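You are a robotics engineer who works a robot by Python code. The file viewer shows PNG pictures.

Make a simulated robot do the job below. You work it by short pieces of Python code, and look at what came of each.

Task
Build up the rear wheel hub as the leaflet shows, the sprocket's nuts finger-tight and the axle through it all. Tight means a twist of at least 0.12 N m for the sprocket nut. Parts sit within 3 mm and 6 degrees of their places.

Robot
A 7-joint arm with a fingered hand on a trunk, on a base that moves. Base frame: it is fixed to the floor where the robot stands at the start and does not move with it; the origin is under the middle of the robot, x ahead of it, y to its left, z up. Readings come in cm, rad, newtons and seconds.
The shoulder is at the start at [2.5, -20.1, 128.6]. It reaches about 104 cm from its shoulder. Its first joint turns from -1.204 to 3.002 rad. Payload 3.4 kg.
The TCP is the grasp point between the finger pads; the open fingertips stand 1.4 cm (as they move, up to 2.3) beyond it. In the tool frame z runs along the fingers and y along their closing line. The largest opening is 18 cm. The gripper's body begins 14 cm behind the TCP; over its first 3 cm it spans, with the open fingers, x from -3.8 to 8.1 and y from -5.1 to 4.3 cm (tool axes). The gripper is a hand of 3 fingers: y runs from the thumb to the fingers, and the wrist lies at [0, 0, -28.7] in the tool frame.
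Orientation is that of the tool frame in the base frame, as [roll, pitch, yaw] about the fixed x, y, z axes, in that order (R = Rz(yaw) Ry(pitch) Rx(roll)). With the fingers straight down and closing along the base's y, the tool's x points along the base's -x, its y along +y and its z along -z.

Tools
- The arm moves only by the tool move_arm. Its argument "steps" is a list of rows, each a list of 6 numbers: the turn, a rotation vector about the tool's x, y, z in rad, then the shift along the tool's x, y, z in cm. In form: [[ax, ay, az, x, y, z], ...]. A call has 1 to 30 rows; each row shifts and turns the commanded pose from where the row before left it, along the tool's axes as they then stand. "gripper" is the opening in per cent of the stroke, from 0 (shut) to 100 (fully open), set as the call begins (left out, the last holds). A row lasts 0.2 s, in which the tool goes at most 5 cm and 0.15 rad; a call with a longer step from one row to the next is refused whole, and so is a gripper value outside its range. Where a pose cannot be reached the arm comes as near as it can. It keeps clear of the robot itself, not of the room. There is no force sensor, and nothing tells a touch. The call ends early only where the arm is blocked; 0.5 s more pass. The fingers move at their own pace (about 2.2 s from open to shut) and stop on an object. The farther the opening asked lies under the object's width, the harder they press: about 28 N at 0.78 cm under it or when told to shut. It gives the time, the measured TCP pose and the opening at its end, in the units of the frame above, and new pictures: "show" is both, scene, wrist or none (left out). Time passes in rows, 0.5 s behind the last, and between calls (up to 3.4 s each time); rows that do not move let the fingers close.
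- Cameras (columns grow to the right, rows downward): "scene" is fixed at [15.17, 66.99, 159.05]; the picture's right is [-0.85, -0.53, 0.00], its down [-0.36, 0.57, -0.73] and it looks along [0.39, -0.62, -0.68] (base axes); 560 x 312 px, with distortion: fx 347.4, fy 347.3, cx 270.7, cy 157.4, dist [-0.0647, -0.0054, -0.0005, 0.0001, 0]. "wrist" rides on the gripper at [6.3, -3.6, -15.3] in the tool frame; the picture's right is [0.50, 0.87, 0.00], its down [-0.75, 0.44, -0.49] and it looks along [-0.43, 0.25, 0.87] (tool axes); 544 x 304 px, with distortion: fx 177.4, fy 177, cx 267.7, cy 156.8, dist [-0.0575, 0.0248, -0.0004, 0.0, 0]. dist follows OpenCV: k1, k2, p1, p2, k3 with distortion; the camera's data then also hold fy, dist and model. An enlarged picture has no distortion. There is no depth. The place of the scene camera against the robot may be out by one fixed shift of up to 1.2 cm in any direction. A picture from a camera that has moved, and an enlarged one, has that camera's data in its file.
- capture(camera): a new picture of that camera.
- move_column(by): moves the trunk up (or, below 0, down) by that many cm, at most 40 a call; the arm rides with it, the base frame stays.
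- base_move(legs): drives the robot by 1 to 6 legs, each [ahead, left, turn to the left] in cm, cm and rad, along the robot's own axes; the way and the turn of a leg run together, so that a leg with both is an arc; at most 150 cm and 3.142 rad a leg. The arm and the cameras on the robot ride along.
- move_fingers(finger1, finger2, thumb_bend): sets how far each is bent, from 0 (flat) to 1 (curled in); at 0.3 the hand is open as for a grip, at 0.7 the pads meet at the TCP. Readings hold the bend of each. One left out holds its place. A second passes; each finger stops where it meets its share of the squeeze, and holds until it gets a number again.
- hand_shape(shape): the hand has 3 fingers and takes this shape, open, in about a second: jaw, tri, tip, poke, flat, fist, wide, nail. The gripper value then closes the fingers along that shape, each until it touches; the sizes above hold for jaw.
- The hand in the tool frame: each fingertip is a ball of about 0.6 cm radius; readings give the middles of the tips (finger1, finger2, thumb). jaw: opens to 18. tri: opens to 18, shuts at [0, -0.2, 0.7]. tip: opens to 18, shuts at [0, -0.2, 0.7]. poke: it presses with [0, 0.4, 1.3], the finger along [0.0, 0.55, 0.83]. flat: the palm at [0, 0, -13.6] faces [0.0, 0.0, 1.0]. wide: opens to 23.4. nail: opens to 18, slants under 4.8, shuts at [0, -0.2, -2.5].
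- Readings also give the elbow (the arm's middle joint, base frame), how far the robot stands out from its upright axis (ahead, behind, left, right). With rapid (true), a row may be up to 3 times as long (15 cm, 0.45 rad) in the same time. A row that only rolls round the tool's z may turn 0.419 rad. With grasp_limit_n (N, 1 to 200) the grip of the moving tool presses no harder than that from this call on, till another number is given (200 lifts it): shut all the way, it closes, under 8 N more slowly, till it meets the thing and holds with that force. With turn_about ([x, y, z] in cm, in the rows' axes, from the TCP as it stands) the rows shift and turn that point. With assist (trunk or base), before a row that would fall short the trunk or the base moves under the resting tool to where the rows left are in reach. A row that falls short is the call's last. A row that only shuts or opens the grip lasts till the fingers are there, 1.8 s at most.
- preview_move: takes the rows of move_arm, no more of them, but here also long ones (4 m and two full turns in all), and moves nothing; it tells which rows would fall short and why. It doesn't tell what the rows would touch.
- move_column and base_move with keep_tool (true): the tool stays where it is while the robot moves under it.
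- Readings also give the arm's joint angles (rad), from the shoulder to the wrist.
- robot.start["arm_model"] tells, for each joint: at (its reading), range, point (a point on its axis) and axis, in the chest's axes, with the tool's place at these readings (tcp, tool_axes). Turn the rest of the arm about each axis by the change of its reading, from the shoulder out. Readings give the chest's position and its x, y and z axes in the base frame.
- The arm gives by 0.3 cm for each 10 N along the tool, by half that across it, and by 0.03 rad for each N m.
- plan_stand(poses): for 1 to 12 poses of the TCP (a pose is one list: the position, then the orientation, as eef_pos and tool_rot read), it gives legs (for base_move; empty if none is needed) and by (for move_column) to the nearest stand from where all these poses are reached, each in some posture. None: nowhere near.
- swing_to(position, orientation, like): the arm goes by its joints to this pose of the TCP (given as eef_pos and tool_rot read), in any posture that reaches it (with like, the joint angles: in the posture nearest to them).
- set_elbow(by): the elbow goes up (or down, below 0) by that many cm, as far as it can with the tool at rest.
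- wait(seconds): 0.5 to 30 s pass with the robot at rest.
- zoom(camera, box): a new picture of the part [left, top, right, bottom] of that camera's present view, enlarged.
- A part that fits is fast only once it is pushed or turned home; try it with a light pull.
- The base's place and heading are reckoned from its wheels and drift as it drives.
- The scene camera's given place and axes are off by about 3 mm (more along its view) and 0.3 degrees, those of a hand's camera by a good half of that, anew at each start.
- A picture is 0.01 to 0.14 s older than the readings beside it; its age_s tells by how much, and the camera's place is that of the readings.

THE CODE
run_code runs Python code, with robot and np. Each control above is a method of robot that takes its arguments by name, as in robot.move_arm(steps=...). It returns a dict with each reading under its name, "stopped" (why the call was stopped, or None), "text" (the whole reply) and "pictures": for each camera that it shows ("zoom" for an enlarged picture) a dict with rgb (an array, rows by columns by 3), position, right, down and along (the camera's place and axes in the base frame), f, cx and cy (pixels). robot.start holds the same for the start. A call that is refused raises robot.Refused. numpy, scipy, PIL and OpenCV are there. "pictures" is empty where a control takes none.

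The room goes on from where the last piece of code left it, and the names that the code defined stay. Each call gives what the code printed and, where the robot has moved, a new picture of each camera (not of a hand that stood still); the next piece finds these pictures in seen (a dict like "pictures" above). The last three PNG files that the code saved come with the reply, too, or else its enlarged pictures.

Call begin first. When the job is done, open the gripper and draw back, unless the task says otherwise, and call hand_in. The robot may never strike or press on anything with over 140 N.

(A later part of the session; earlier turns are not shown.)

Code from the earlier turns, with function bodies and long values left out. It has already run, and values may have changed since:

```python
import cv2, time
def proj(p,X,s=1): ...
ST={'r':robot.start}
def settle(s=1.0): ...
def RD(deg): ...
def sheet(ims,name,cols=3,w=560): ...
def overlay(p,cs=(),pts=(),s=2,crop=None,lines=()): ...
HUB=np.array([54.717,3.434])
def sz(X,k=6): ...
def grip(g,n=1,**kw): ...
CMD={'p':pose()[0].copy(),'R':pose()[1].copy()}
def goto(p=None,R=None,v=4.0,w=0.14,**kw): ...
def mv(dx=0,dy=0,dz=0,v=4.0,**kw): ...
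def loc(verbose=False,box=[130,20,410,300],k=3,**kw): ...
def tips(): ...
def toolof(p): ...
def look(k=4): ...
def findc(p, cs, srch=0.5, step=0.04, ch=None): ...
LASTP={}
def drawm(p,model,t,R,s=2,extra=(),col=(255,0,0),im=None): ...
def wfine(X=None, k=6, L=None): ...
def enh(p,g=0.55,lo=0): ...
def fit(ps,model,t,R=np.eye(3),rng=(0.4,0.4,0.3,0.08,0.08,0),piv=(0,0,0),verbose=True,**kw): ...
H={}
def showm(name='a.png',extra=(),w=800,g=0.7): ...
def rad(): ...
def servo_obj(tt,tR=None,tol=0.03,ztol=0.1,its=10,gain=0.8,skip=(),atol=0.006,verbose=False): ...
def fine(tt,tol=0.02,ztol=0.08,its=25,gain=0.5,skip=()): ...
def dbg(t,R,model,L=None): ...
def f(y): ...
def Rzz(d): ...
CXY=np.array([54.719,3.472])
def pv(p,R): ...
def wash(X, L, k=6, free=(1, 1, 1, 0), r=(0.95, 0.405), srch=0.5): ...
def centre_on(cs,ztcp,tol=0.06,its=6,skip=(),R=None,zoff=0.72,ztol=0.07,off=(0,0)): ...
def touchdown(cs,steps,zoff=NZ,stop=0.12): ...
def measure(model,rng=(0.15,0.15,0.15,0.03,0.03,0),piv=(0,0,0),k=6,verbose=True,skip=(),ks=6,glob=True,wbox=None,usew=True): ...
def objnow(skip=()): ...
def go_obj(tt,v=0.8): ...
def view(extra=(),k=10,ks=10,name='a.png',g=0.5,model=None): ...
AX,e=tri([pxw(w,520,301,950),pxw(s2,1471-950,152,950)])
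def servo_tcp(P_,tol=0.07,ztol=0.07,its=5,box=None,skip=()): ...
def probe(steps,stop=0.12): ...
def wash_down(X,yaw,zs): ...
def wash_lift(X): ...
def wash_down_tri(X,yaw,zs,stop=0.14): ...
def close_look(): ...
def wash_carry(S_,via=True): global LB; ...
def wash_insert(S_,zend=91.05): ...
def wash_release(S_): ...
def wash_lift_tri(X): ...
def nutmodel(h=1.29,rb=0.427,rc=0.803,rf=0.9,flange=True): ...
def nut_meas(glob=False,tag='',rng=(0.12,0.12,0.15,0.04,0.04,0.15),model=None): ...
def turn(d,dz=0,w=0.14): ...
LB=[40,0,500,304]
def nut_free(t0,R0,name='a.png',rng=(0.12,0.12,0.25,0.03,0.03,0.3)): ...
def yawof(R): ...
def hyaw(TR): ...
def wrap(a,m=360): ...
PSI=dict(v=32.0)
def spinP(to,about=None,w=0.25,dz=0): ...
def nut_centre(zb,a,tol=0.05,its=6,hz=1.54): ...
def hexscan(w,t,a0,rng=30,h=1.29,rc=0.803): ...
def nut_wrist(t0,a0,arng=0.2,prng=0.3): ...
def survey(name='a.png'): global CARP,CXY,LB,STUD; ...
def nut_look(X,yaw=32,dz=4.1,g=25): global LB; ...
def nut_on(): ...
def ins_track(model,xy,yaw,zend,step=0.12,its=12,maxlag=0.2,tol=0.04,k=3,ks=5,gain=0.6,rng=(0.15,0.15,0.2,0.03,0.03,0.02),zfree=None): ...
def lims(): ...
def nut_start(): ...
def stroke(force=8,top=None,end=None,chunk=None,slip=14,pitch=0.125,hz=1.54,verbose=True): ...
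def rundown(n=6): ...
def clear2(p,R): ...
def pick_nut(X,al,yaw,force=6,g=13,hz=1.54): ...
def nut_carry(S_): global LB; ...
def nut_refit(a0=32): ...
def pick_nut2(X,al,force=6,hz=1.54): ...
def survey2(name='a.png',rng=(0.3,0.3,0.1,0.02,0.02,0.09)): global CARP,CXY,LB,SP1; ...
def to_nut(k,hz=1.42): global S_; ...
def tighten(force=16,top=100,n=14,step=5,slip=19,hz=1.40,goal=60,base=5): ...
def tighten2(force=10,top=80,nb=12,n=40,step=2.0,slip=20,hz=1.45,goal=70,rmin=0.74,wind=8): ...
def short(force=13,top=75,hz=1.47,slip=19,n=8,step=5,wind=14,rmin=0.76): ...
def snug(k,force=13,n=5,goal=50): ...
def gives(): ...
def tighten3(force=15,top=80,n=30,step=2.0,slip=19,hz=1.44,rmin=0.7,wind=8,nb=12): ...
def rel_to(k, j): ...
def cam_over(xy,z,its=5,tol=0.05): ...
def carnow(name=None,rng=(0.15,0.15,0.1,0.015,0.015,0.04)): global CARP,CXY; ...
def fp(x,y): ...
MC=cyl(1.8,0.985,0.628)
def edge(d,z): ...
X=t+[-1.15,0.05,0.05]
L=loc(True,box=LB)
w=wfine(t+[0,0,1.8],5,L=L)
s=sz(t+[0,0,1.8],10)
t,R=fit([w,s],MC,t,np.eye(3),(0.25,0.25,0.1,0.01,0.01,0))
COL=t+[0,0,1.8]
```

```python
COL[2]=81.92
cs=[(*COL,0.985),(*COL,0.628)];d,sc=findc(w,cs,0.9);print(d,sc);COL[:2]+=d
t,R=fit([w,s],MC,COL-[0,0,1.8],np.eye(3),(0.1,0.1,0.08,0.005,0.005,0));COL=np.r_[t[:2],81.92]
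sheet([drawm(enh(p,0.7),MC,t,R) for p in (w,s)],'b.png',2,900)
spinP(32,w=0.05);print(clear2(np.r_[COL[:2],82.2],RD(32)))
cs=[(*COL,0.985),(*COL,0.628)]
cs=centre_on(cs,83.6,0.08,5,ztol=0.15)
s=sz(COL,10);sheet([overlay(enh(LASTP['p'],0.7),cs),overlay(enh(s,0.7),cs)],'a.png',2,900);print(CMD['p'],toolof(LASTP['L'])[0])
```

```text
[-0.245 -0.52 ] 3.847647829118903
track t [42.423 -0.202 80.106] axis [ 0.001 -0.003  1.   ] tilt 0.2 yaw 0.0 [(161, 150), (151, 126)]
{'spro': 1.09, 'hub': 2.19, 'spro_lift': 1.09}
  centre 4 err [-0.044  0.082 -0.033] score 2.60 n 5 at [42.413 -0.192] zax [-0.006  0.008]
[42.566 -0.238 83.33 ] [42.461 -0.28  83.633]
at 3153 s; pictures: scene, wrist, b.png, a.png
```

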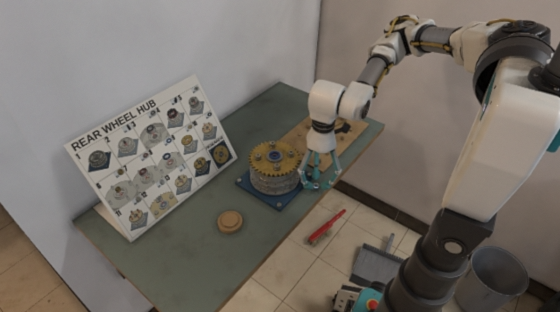

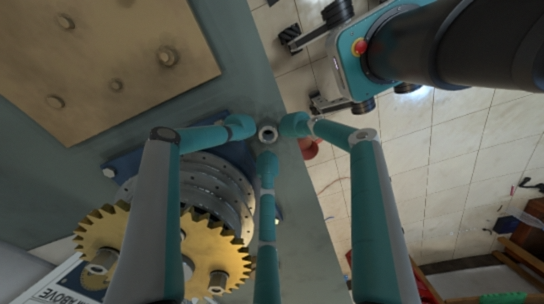

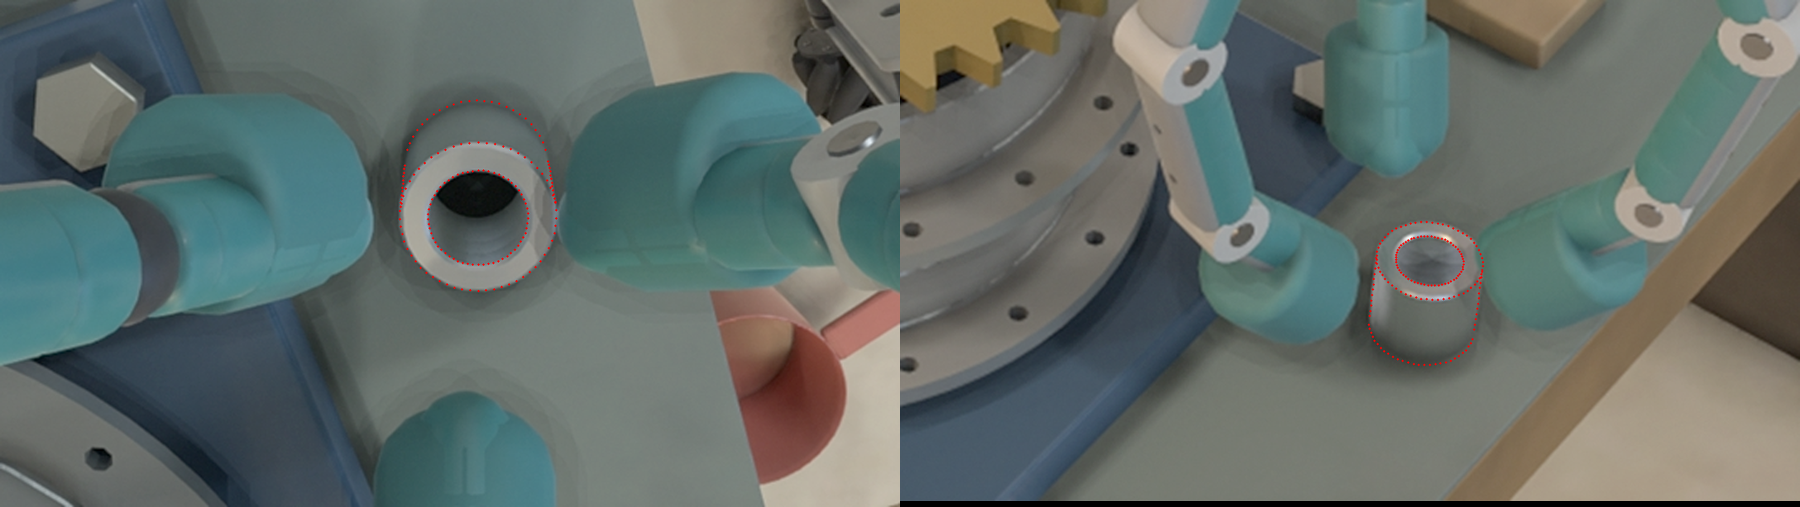

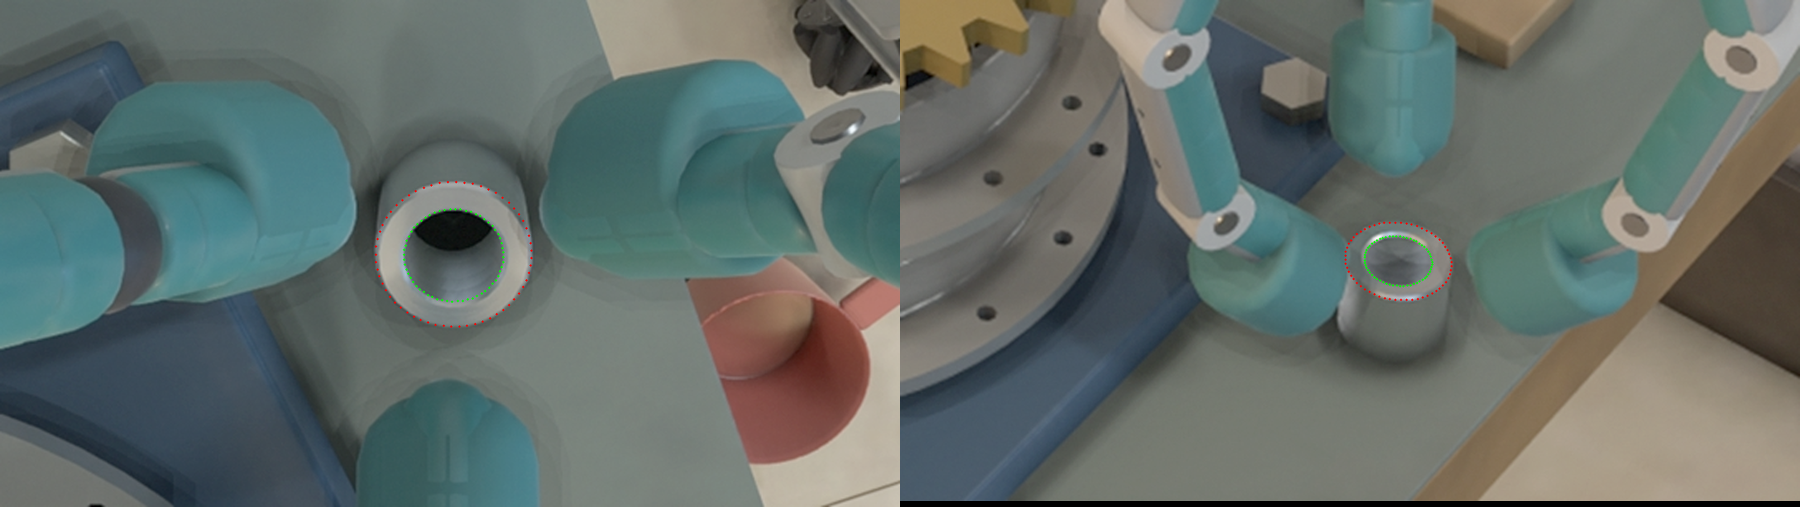

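```python
mv(dz=-1.25,v=0.5);cs=centre_on(cs,82.22,0.05,8,ztol=0.05);tp,TR=toolof(LASTP['L']);print(tp,CMD['p'])
H.update(t=TR.T@(np.r_[cs[0][:2],80.12]-tp),R=TR.T.copy(),cen=(0,0,1.2));print(H['t'])
grip(0,grasp_limit_n=5);settle(1.5);print(rad(),tips()[:,2]);i1=look(5)
mv(dz=0.6,v=0.3);settle(0.6);print(rad(),tips()[:,2])
t,R=measure(MC,rng=(0.2,0.2,0.2,0.06,0.06,0),piv=(0,0,1.4),k=5,ks=10);print(H['t']);showm()
```

```text
centre 1 err [ 0.041 -0.    -0.031] score 2.82 n 2 at [42.403 -0.167] zax [-0.006  0.007]
[42.367 -0.172 82.251] [42.534 -0.118 81.917]
[-0.036 -0.035  2.131]
[1.47 1.46 1.42] [0.74 0.67 0.68]
[1.44 1.48 1.42] [0.71 0.74 0.68]
track t [42.415 -0.215 80.682] axis [-0.028  0.     1.   ] tilt 1.6 yaw 0.1 [(87, 59), (116, 72)]
[-0.008  0.021  2.   ]
at 3160 s; pictures: scene, wrist, a.png
```

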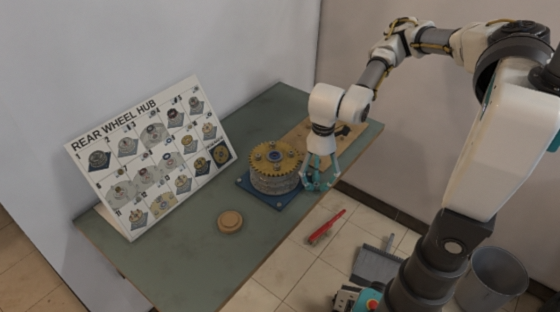

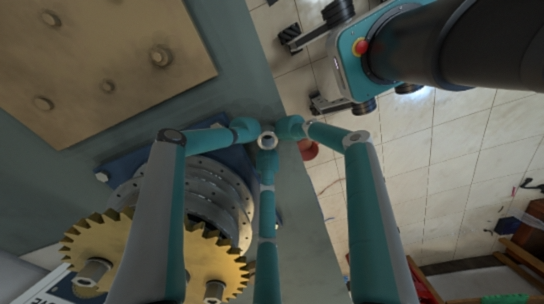

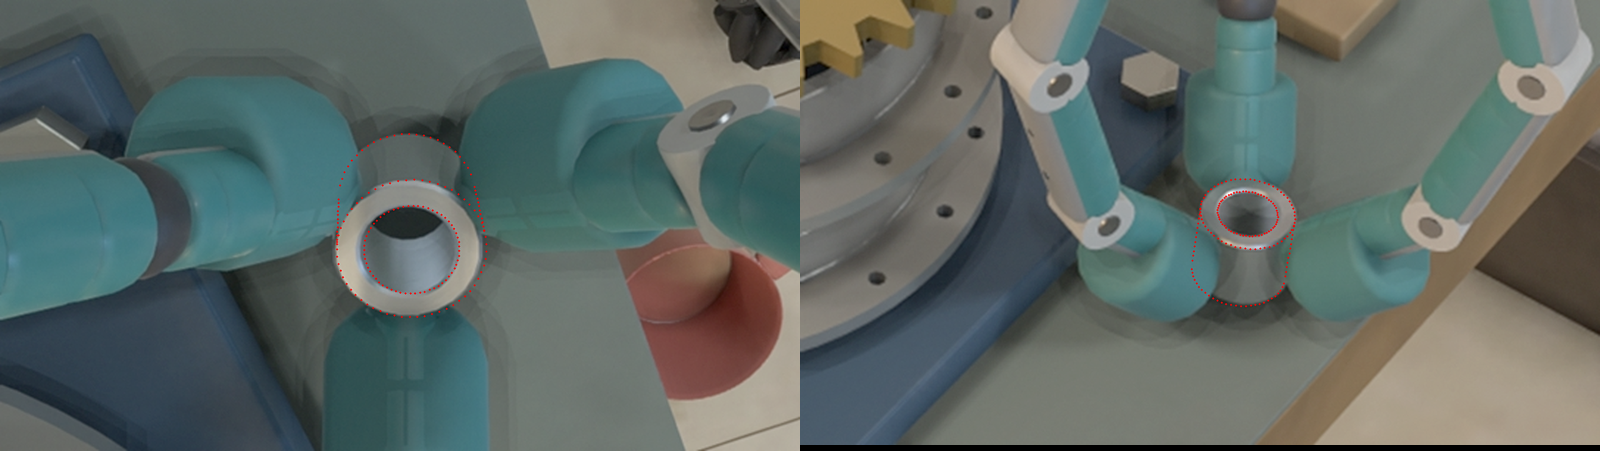

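```python
mv(dz=95.3-CMD['p'][2],v=0.8);settle(0.4);print(rad())
goto([CXY[0],CXY[1],95.3],v=1.0);settle(0.8)
t,R=measure(MC,rng=(0.2,0.2,0.2,0.06,0.06,0),piv=(0,0,1.4),k=5,ks=10);print(H['t'],H['L'].get('nloc'),CMD['p'],toolof(H['L'])[0]);showm()
```

```text
Traceback (most recent call last):
  File "code239", line 1, in <module>
    mv(dz=95.3-CMD['p'][2],v=0.8);settle(0.4);print(rad())
                                  ~~~~~~^^^^^
  File "code15", line 4, in settle
    return upd(robot.wait(seconds=s))
               ~~~~~~~~~~^^^^^^^^^^^
Refused: 0.4 is not a number from 0.5 to 30
at 3164 s; pictures: scene, wrist
```

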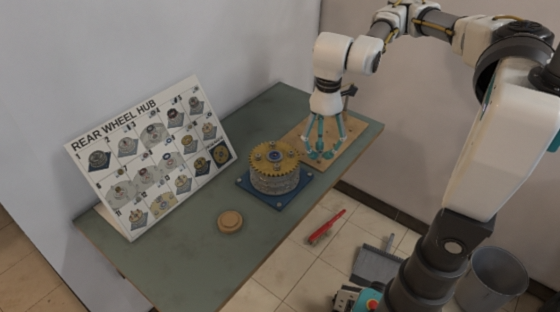

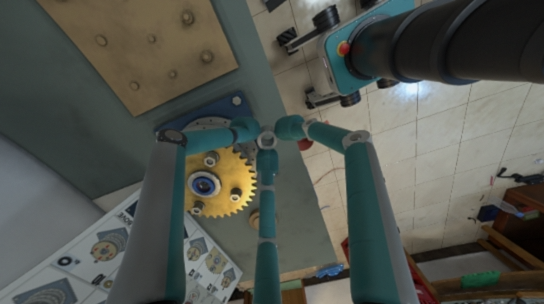

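```python
print(rad())
goto([CXY[0],CXY[1],95.3],v=1.0);settle(0.8)
t,R=measure(MC,rng=(0.2,0.2,0.2,0.06,0.06,0),piv=(0,0,1.4),k=5,ks=10);print(H['t'],H['L'].get('nloc'),CMD['p'],toolof(H['L'])[0]);showm()
```

```text
[1.37 1.48 1.42]
track t [54.532  3.253 93.398] axis [ 0.015 -0.03   0.999] tilt 1.9 yaw 0.0 [(108, 107), (100, 90)]
[0.014 0.04  2.061] 33 [54.784  3.431 95.3  ] [54.577  3.212 95.459]
at 3167 s; pictures: scene, wrist, a.png
```

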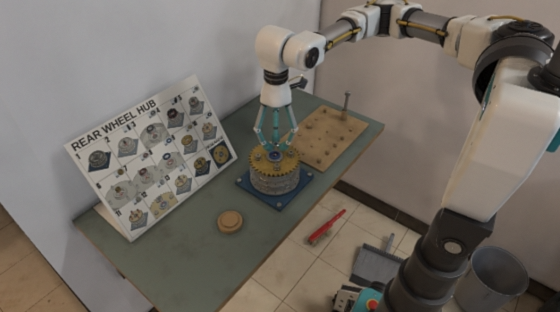

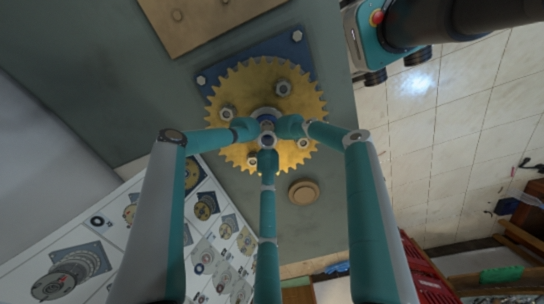

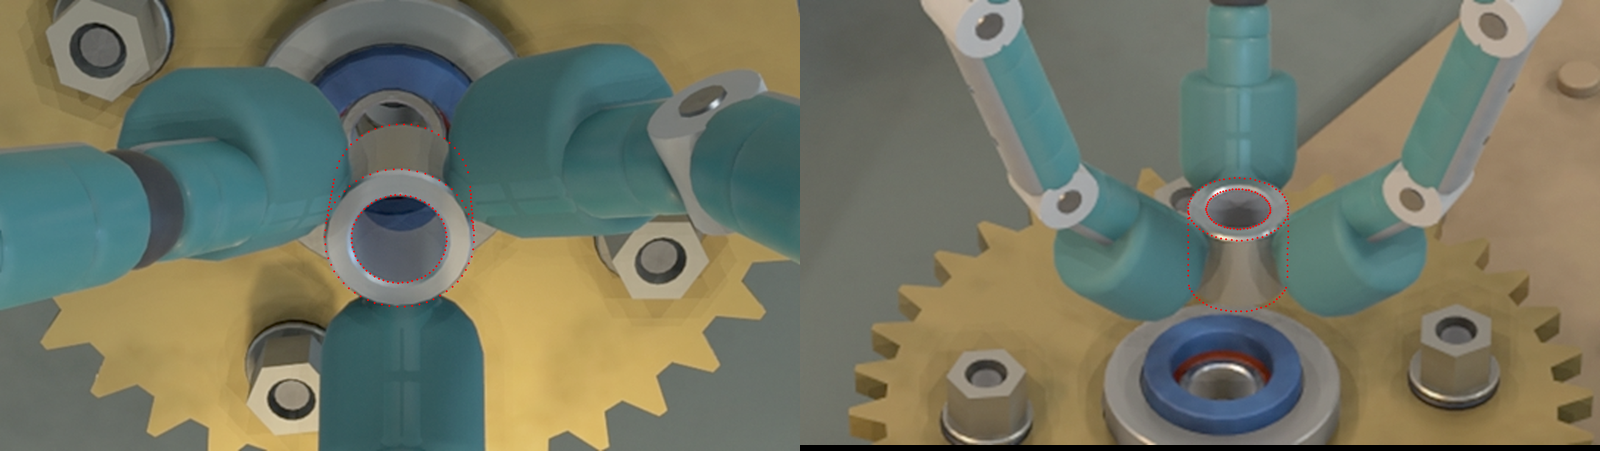

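```python
servo_obj([*CXY,92.3],tol=0.08,ztol=0.15,its=4)
t,R=measure(MC,rng=(0.1,0.1,0.1,0.03,0.03,0),piv=(0,0,1.4),k=6,ks=10);print(H['t'])
servo_obj([*CXY,91.42],tol=0.04,ztol=0.08,its=8)
t,R=measure(MC,rng=(0.1,0.1,0.1,0.03,0.03,0),piv=(0,0,1.4),k=6,ks=10);print(H['t'],CXY);showm(extra=[(*CXY,91.09,1.035),(*CXY,91.09,1.58)])
```

```text
servo_obj 3 err [ 0.01   0.042 -0.061] ang 0.005
track t [54.801  3.436 92.345] axis [-0.014  0.008  1.   ] tilt 1.0 yaw 0.0 [(110, 97), (106, 96)]
[-0.034  0.065  2.077]
  servo_obj 4 err [ 0.037 -0.003  0.042] ang 0.004
track t [54.67   3.36  91.383] axis [0.021 0.041 0.999] tilt 2.6 yaw -0.0 [(104, 84), (99, 93)]
[0.07  0.041 2.074] [54.784  3.431]
at 3177 s; pictures: scene, wrist, a.png
```

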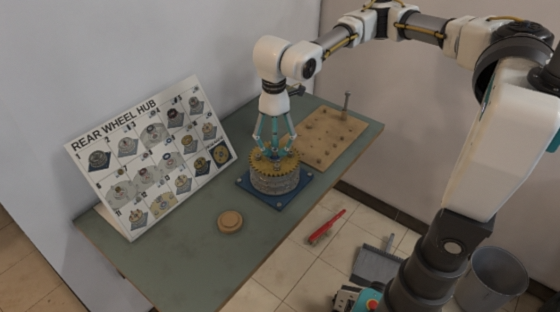

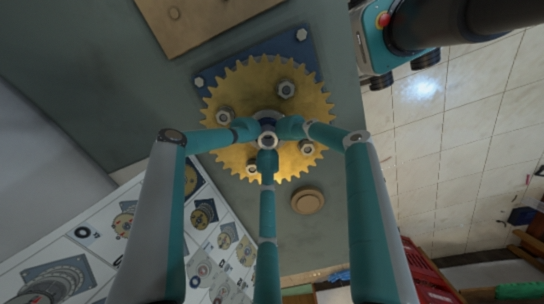

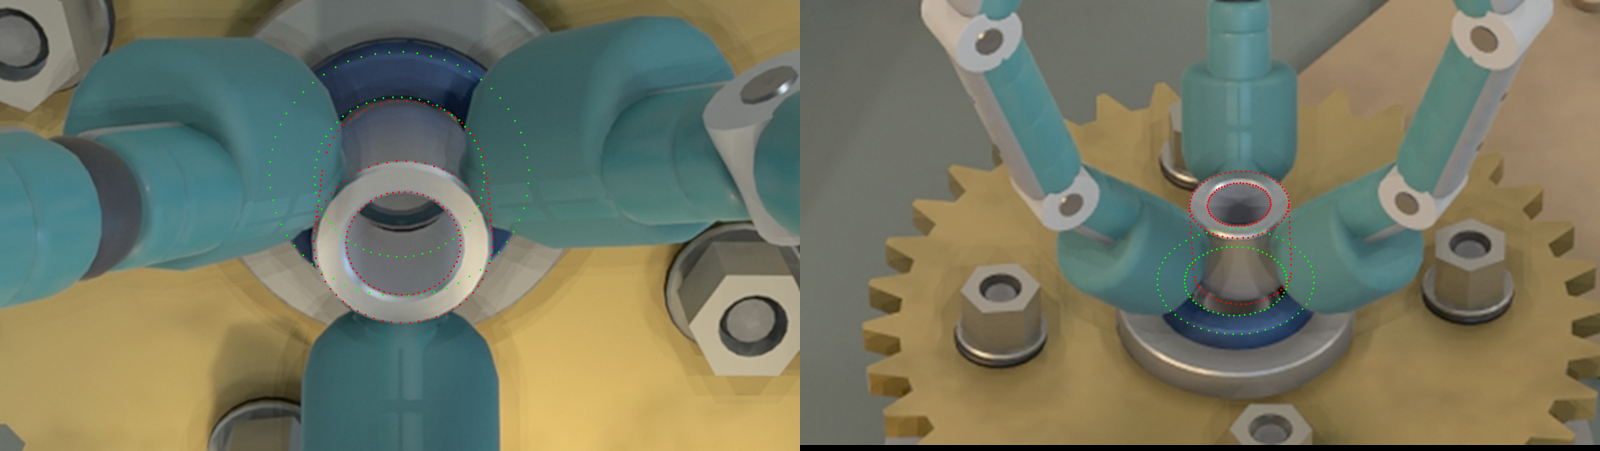

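```python
for i in range(3):
    settle(0.6);t,R=measure(MC,rng=(0.1,0.1,0.05,0.04,0.04,0),piv=(0,0,1.8),k=9,ks=16);print('top',t+R[:,2]*1.8,H['t'],rad(),tips()[:,2],toolof(H['L'])[1][:,2])
sheet([drawm(enh(p,0.6),MC,t,R) for p in (H['w'],H['s'])]+[enh(p,0.6)['rgb'] for p in (H['w'],H['s'])],'a.png',2,900)
```

```text
track t [54.676  3.361 91.389] axis [0.014 0.044 0.999] tilt 2.6 yaw -0.0 [(108, 72), (109, 104)]
top [54.701  3.44  93.187] [0.068 0.042 2.072] [1.47 1.46 1.42] [0.7  0.69 0.68] [-0.001 -0.022 -1.   ]
track t [54.702  3.343 91.384] axis [0.009 0.031 0.999] tilt 1.9 yaw -0.0 [(110, 78), (108, 101)]
top [54.718  3.4   93.183] [0.055 0.01  2.076] [1.39 1.46 1.42] [0.77 0.69 0.68] [-0.    -0.022 -1.   ]
track t [54.685  3.341 91.38 ] axis [0.019 0.033 0.999] tilt 2.2 yaw -0.0 [(110, 88), (109, 101)]
top [54.72   3.401 93.179] [0.069 0.016 2.079] [1.39 1.46 1.42] [0.77 0.69 0.68] [-0.    -0.022 -1.   ]
at 3179 s; pictures: scene, wrist, a.png
```

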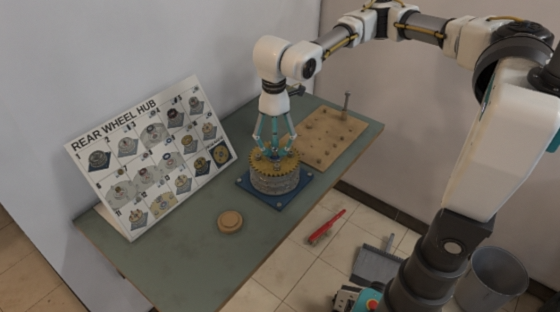

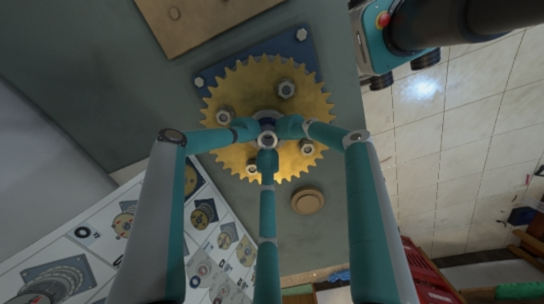

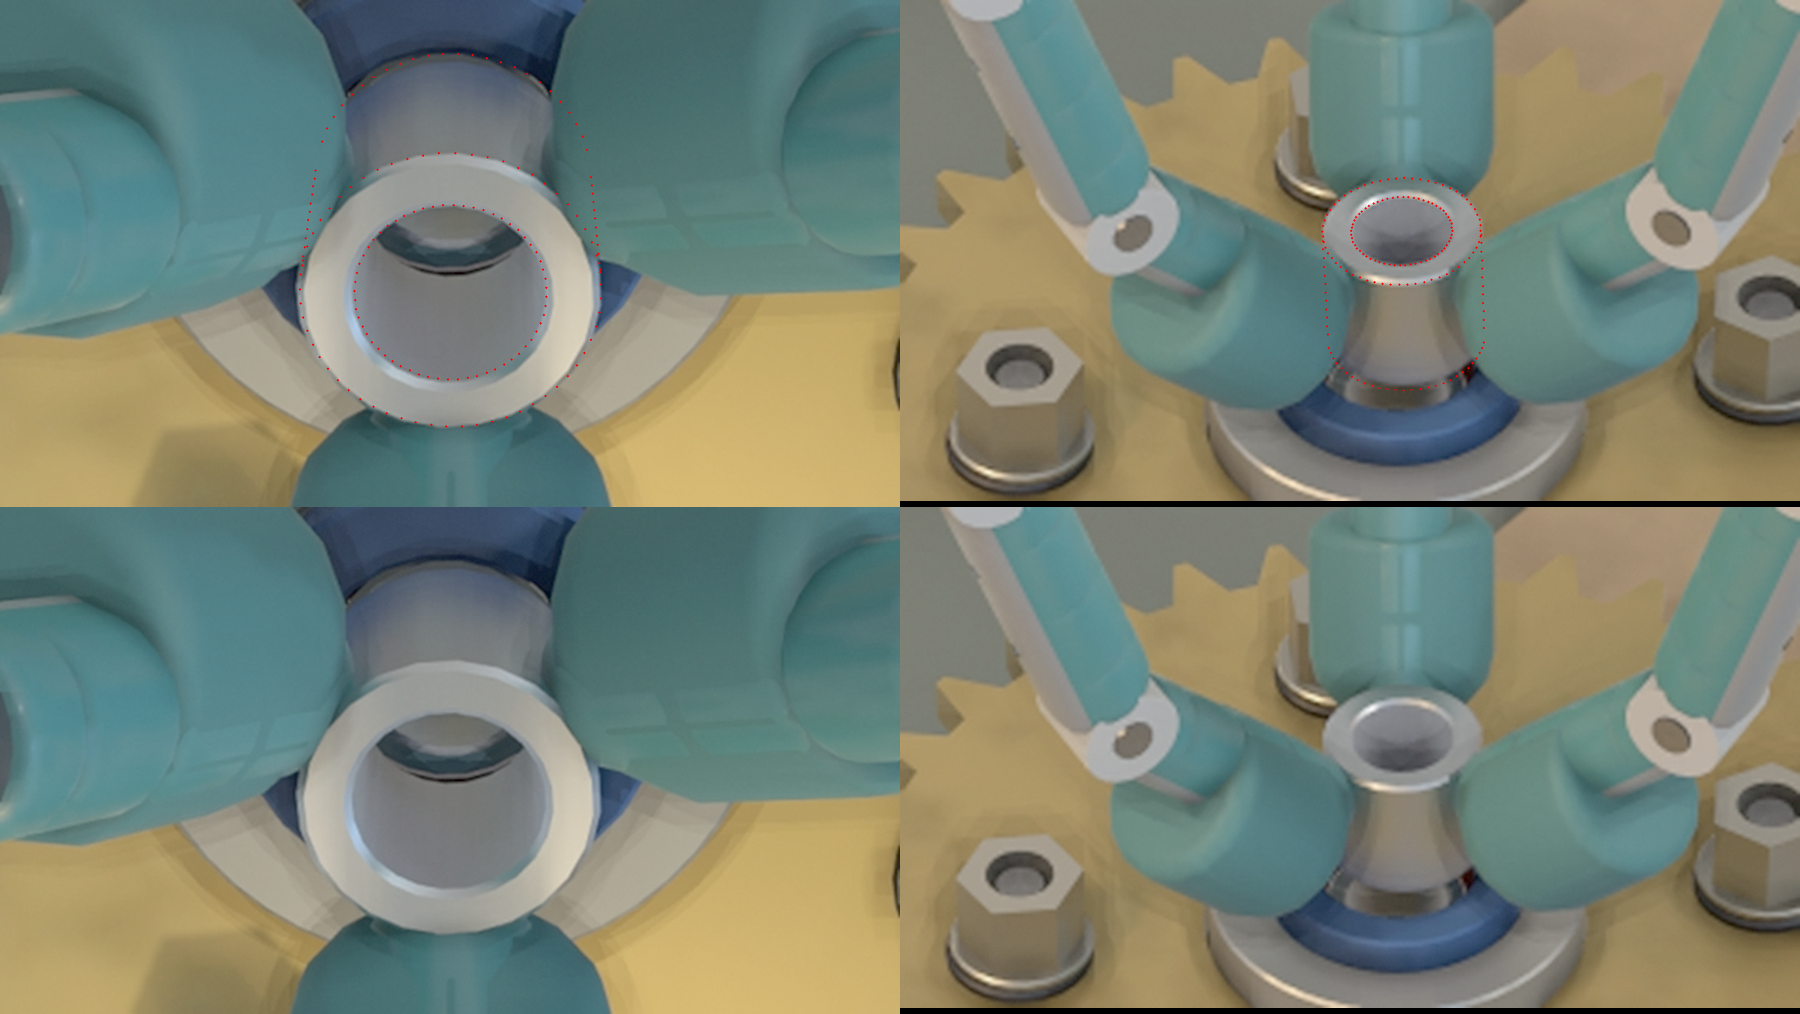

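```python
def meas_col(verbose=True):
    t,R=measure(MC,rng=(0.1,0.1,0.08,0.015,0.015,0),piv=(0,0,1.8),k=8,ks=14,glob=False,verbose=verbose);return t,R
servo_obj([*CXY,91.35],tol=0.04,ztol=0.08,its=8);t,R=meas_col();print(toolof(H['L'])[1][:,2],H['t'])
fine([*CXY,91.27],tol=0.025,ztol=0.06,its=14);t,R=meas_col()
ok=ins_track(MC,CXY,None,90.5,step=0.14,its=14,maxlag=0.18,tol=0.035,k=8,ks=14,rng=(0.1,0.1,0.1,0.015,0.015,0));print(ok,rad(),tips()[:,2]);showm(extra=[(*CXY,91.09,1.035),(*CXY,91.09,1.58)])
```

```text
servo_obj 2 err [-0.     0.003  0.023] ang 0.002
track t [54.796  3.444 91.33 ] axis [-0.01  -0.009  1.   ] tilt 0.8 yaw 0.0 [(107, 92), (103, 92)]
[ 0.019  0.013 -1.   ] [0.05  0.023 2.077]
  fine 0 [-0.012 -0.005 -0.059]
track t [54.829  3.444 91.354] axis [-0.01 -0.02  1.  ] tilt 1.3 yaw -0.0 [(108, 98), (110, 97)]
  it 0 obj [54.834  3.451 91.354] exy [-0.051 -0.02 ] ax [-0.014 -0.025] yaw -0.0 lag 0.00 Ht [0.008 0.015 2.052]
  it 1 obj [54.838  3.455 91.358] exy [-0.055 -0.024] ax [-0.015 -0.031] yaw -0.0 lag 0.00 Ht [0.002 0.023 2.051]
  it 2 obj [54.751  3.485 91.343] exy [ 0.032 -0.054] ax [-0.016 -0.037] yaw -0.0 lag -0.01 Ht [-0.002  0.033  2.052]
  it 3 obj [54.706  3.428 91.411] exy [0.078 0.003] ax [-0.018 -0.024] yaw -0.0 lag 0.06 Ht [-0.012  0.045  2.05 ]
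  it 4 obj [54.819  3.395 91.392] exy [-0.036  0.036] ax [-0.025 -0.019] yaw -0.0 lag 0.04 Ht [-0.021  0.038  2.07 ]
  it 5 obj [54.695  3.457 91.182] exy [ 0.088 -0.026] ax [-0.018 -0.016] yaw -0.0 lag -0.03 Ht [0.011 0.033 2.067]
  it 6 obj [54.809  3.421 91.247] exy [-0.026  0.01 ] ax [-0.02 -0.02] yaw -0.0 lag 0.03 Ht [-0.005  0.03   2.058]
  it 7 obj [54.849  3.363 91.102] exy [-0.065  0.068] ax [-0.018 -0.014] yaw 0.0 lag 0.03 Ht [0.035 0.009 2.099]
  it 8 obj [54.79   3.466 91.072] exy [-0.007 -0.035] ax [-0.022 -0.007] yaw -0.0 lag -0.00 Ht [ 0.016 -0.006  2.085]
  it 9 obj [54.817  3.426 90.992] exy [-0.033  0.005] ax [-0.021 -0.001] yaw 0.0 lag 0.06 Ht [ 0.04  -0.019  2.075]
  it 10 obj [54.821  3.449 90.77 ] exy [-0.037 -0.017] ax [-0.021 -0.015] yaw -0.0 lag -0.02 Ht [-0.01  -0.022  2.05 ]
  it 11 obj [54.775  3.462 90.653] exy [ 0.008 -0.031] ax [-0.012 -0.022] yaw -0.0 lag -0.00 Ht [-0.004 -0.01   2.032]
  it 12 obj [54.784  3.411 90.497] exy [-0.    0.02] ax [-0.008 -0.015] yaw -0.0 lag -0.02 Ht [0.009 0.    2.027]
True [1.42 1.38 1.42] [0.66 0.67 0.68]
at 3194 s; pictures: scene, wrist, a.png
```

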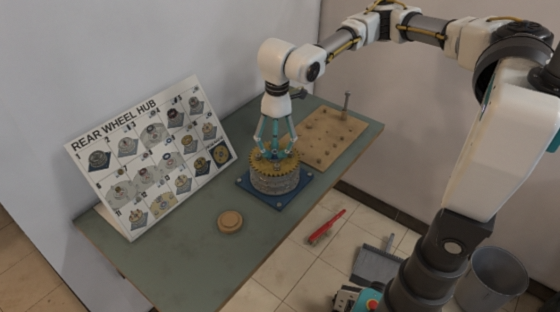

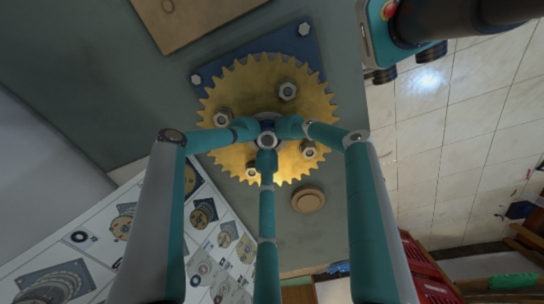

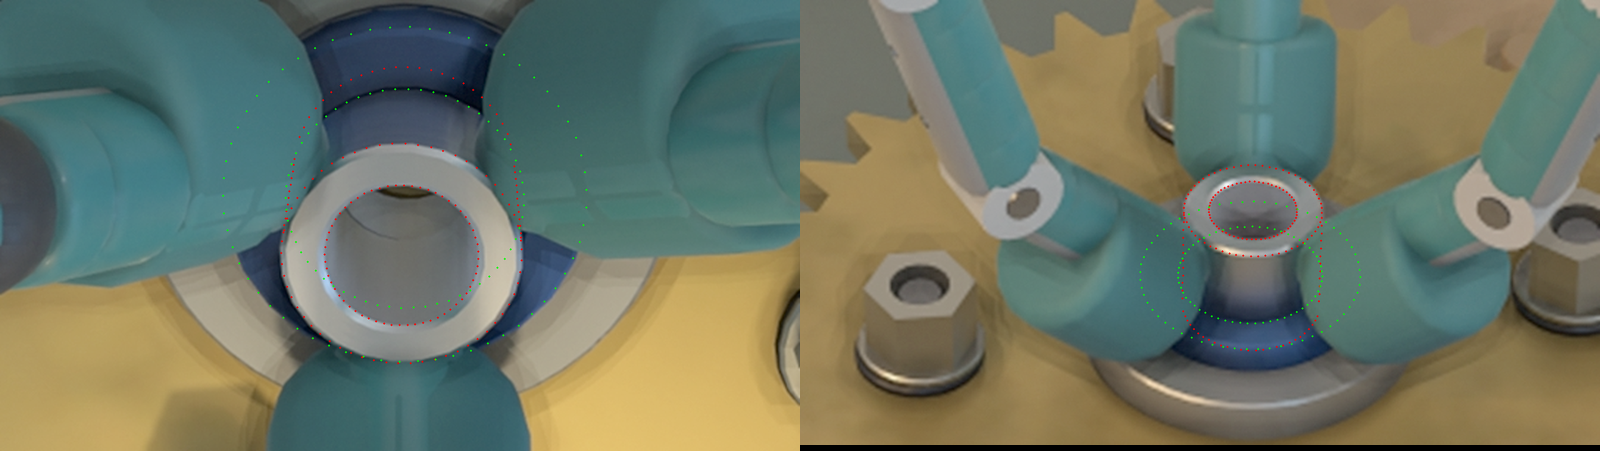

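```python
mv(dz=-0.1,v=0.2);settle(0.5);t,R=meas_col();grip(13);settle(1.0);mv(dz=3,v=0.8);settle(0.6)
MCt=MC[:2]
L=loc(box=LB);w=wfine(np.r_[CXY,92.2],8,L=L);s=sz(np.r_[CXY,92.0],14)
t,R=fit([w,s],MCt+[('s',0.8,1.7,0.985)],np.r_[CXY,90.48],np.eye(3),(0.1,0.1,0.1,0.02,0.02,0),(0,0,1.8));print('top',t+1.8*R[:,2]);COLP=(t,R)
sheet([drawm(enh(p,0.7),MCt,t,R) for p in (w,s)],'b.png',2,900)
goto(CMD['p'],RD(32),gripper=40);settle(1.0);carnow()
L=cam_over(HUB[:2],110.0)
w=wfine(np.r_[HUB[:2],86],12,L=L)
sheet([overlay(enh(w,0.5),[(*HUB[:2],87.1,0.62),(*HUB[:2],82,0.62),(*CXY,90.48,0.62),(*(t+1.8*R[:,2]),0.628)]),overlay(enh(w,0.5),[])],'a.png',2,900)
```

```text
track t [54.762  3.436 90.506] axis [-0.012 -0.009  1.   ] tilt 0.8 yaw -0.0 [(107, 104), (114, 63)]
track t [54.736  3.405 90.495] axis [-0.007 -0.001  1.   ] tilt 0.4 yaw -0.0 [(129, 128), (134, 129)]
top [54.724  3.403 92.295]
track t [54.775  3.423 89.47 ] axis [-0.     0.002  1.   ] tilt 0.1 yaw -5.2 [(262, 208), (254, 202)]
  nloc 36 tcp [54.743  3.344 95.566] off [-0.058  0.011]
cam [ 54.691   3.459 109.98 ] n 34
at 3205 s; pictures: scene, wrist, b.png, a.png
```

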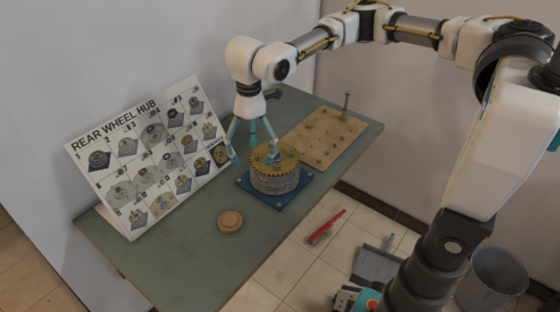

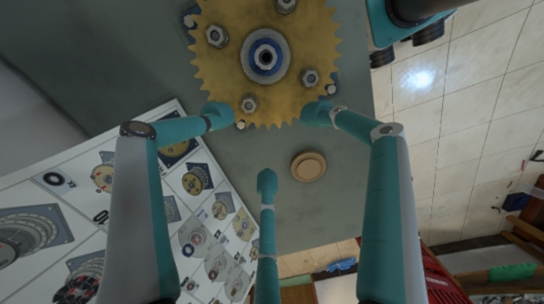

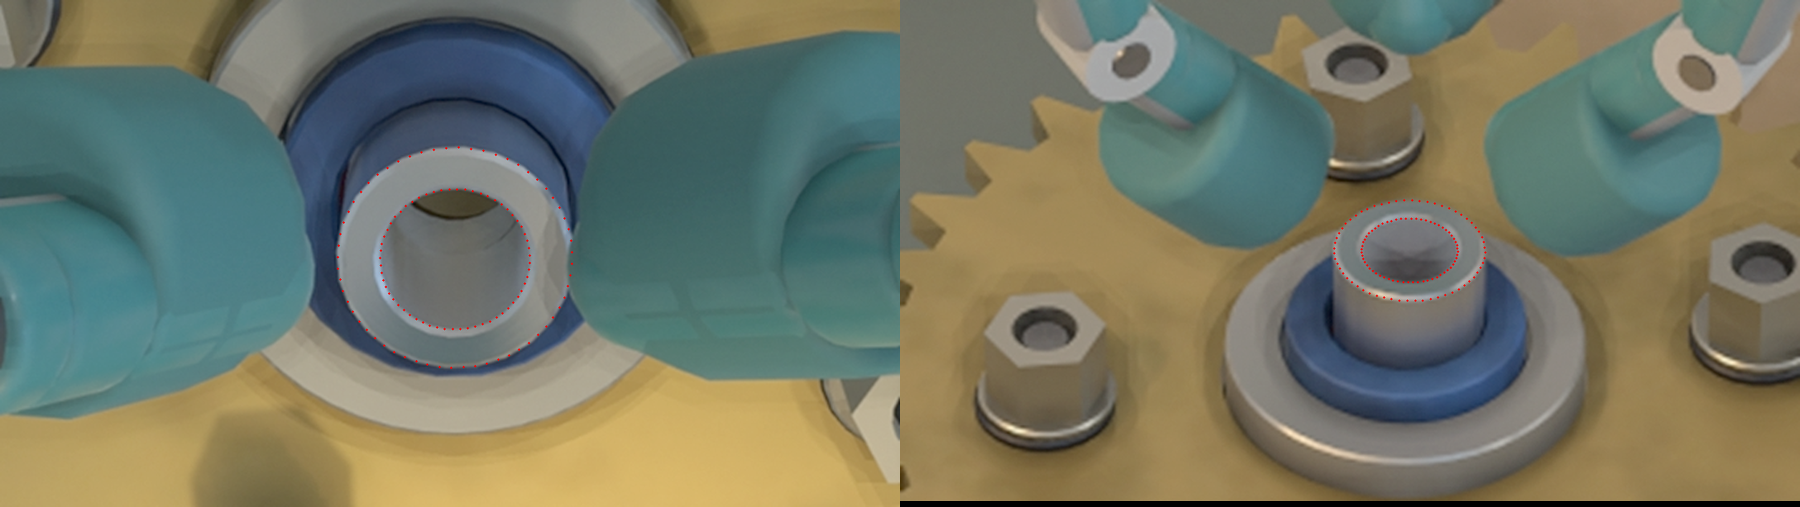

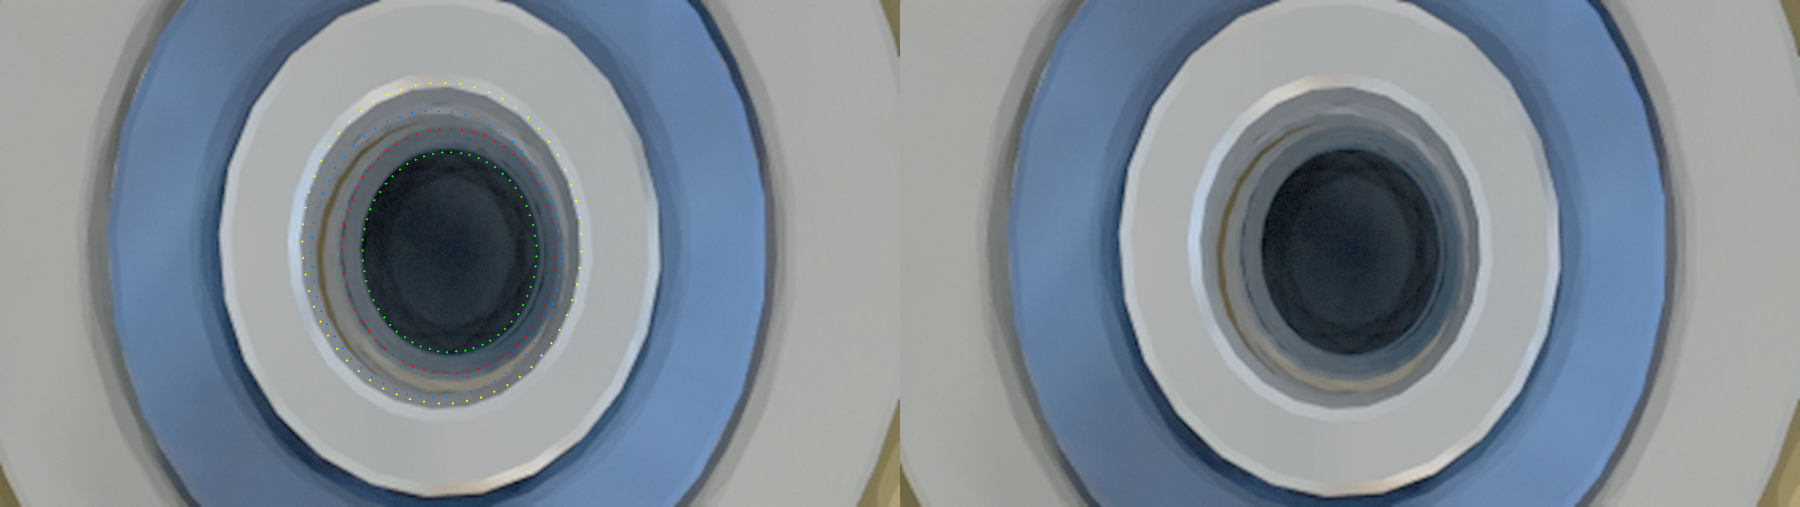

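```python
def bore_view(w,z0=87.1,half=0.9,N=900,circs=(),gam=0.5):
    C=w['position'];xs=np.linspace(-half,half,N);X,Y=np.meshgrid(xs,-xs)
    P=np.stack([HUB[0]+X,HUB[1]+Y,np.full_like(X,z0)],-1).reshape(-1,3);uv=proj(w,P,1).astype('float32').reshape(N,N,2)
    im=cv2.remap(enh(w,gam)['rgb'],uv[...,0],uv[...,1],cv2.INTER_CUBIC)
    cols=[(255,0,0),(0,255,0),(0,128,255),(255,255,0),(255,0,255),(0,255,255)]
    for i,(x,y,z,r) in enumerate(circs):
        k=(C[2]-z0)/(C[2]-z)
        for a in np.linspace(0,2*np.pi,72,endpoint=False):
            q=C[:2]+k*(np.array([x+r*np.cos(a),y+r*np.sin(a)])-C[:2])-np.array(HUB[:2]);cv2.circle(im,(int(round((q[0]+half)/(2*half)*(N-1))),int(round((half-q[1])/(2*half)*(N-1)))),1,cols[i%6],-1)
    return im
w=wfine(np.r_[HUB[:2],86],20,L=L)
cc=[(*HUB[:2],87.1,0.62),(*HUB[:2],82,0.62),(*CXY,89.5,0.62),(*COLP[0][:2],92.25,0.62)]
sheet([bore_view(w,circs=cc),bore_view(w)],'a.png',2,900)
```

```text
at 3205 s; pictures: a.png
```

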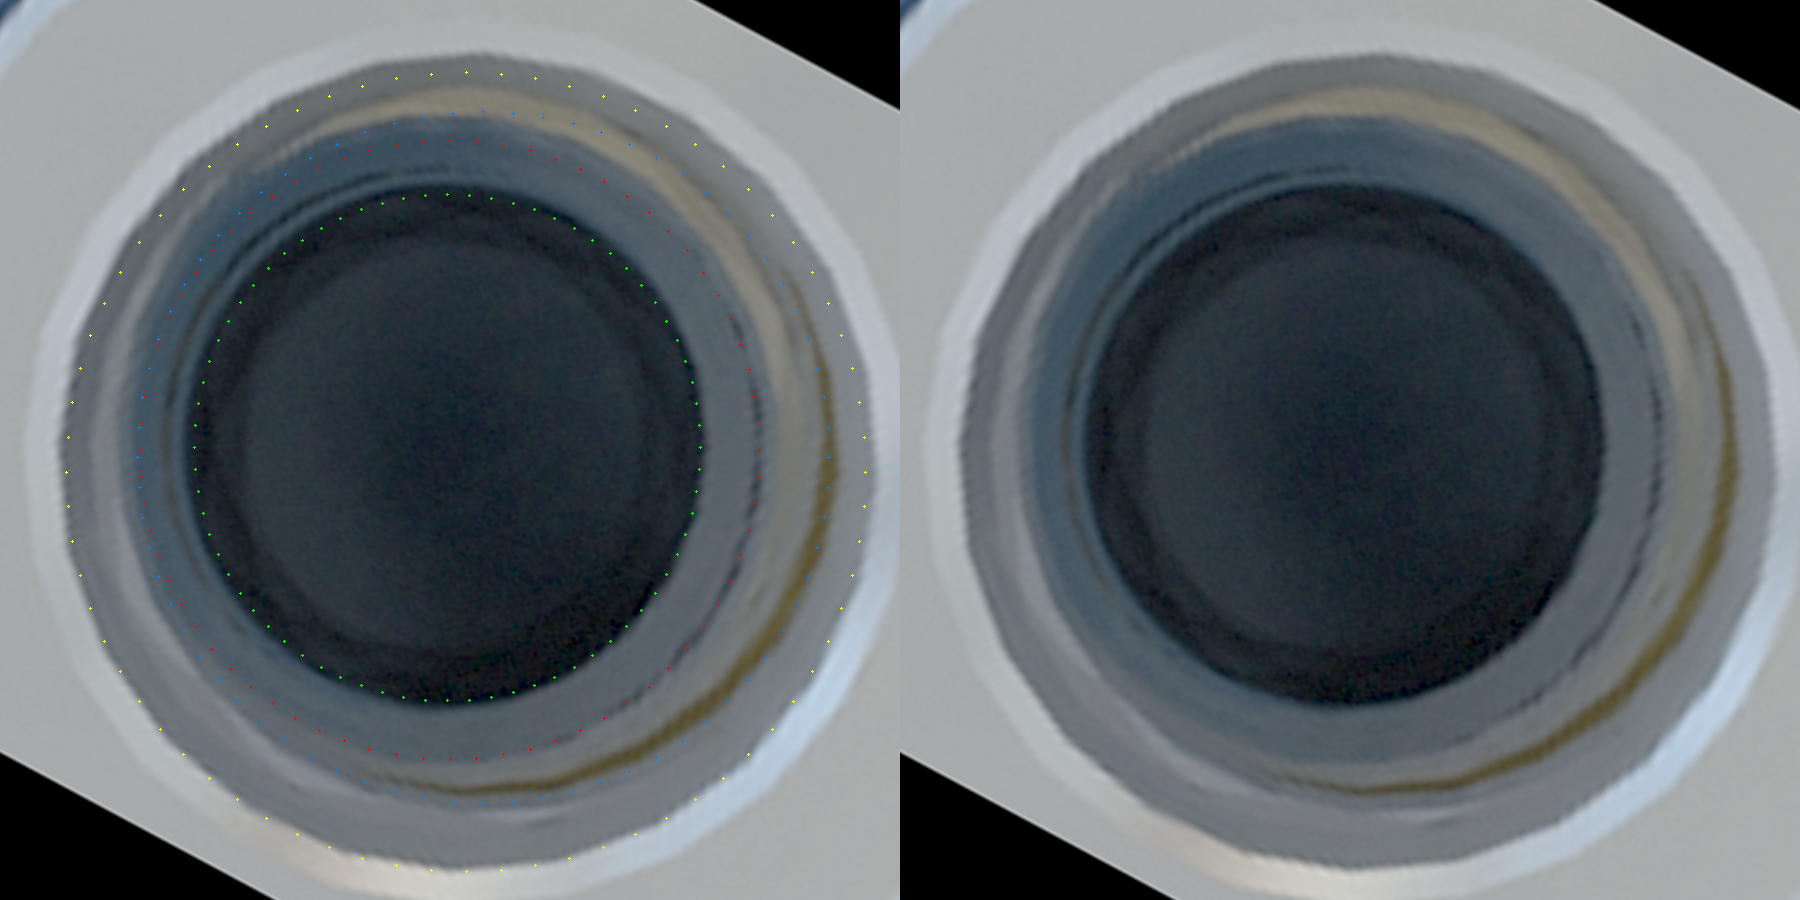

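```python
print(AX);goto([56,0,99],RD(53.4),v=3,w=0.1,gripper=20);PSI['v']=53.4
pv(np.r_[AX[:2],98],RD(53.4));pv(np.r_[AX[:2],93],RD(53.4));pv(np.r_[AX[:2],107],RD(53.4));pv(np.r_[HUB[:2],107],RD(32))
goto(np.r_[AX[:2],99],v=3);L=servo_tcp([*AX[:2],97],0.15,0.2,3);print(ST['r']['joint angles'],ST['r']['elbow'])
w=wfine(np.r_[AX[:2],90],5,L=L);s=sz(np.r_[AX[:2],87],8)
cs=[(*AX,0.93),(*AX[:2],91.7,1.07),(*AX[:2],85,0.58),(*AX[:2],85,1.11)]
sheet([overlay(enh(p,0.7),cs) for p in (w,s)],'a.png',1,1300)
```

```text
[ 49.247 -36.477  92.912]
every row is in reach
fingertips at the last pose, as now bent (base frame): [[46.8, -37.5, 97.3], [49.1, -34.4, 97.3], [50.7, -38.1, 97.3]]
every row is in reach
fingertips at the last pose, as now bent (base frame): [[46.8, -37.5, 92.3], [49.1, -34.4, 92.3], [50.7, -38.1, 92.3]]
every row is in reach
fingertips at the last pose, as now bent (base frame): [[46.9, -37.6, 106.3], [49.1, -34.4, 106.3], [50.7, -38.1, 106.3]]
every row is in reach
fingertips at the last pose, as now bent (base frame): [[52.4, 3.1, 106.4], [55.7, 5.2, 106.4], [55.8, 1.2, 106.4]]
  servo_tcp 2 err [ 0.032  0.037 -0.026] n 22 zaxis [-0.002  0.005 -1.   ]
[1.361, 1.459, -1.398, 2.091, 1.522, -1.539, -1.868] [14.66, -49.13, 127.46]
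at 3213 s; pictures: scene, wrist, a.png
```

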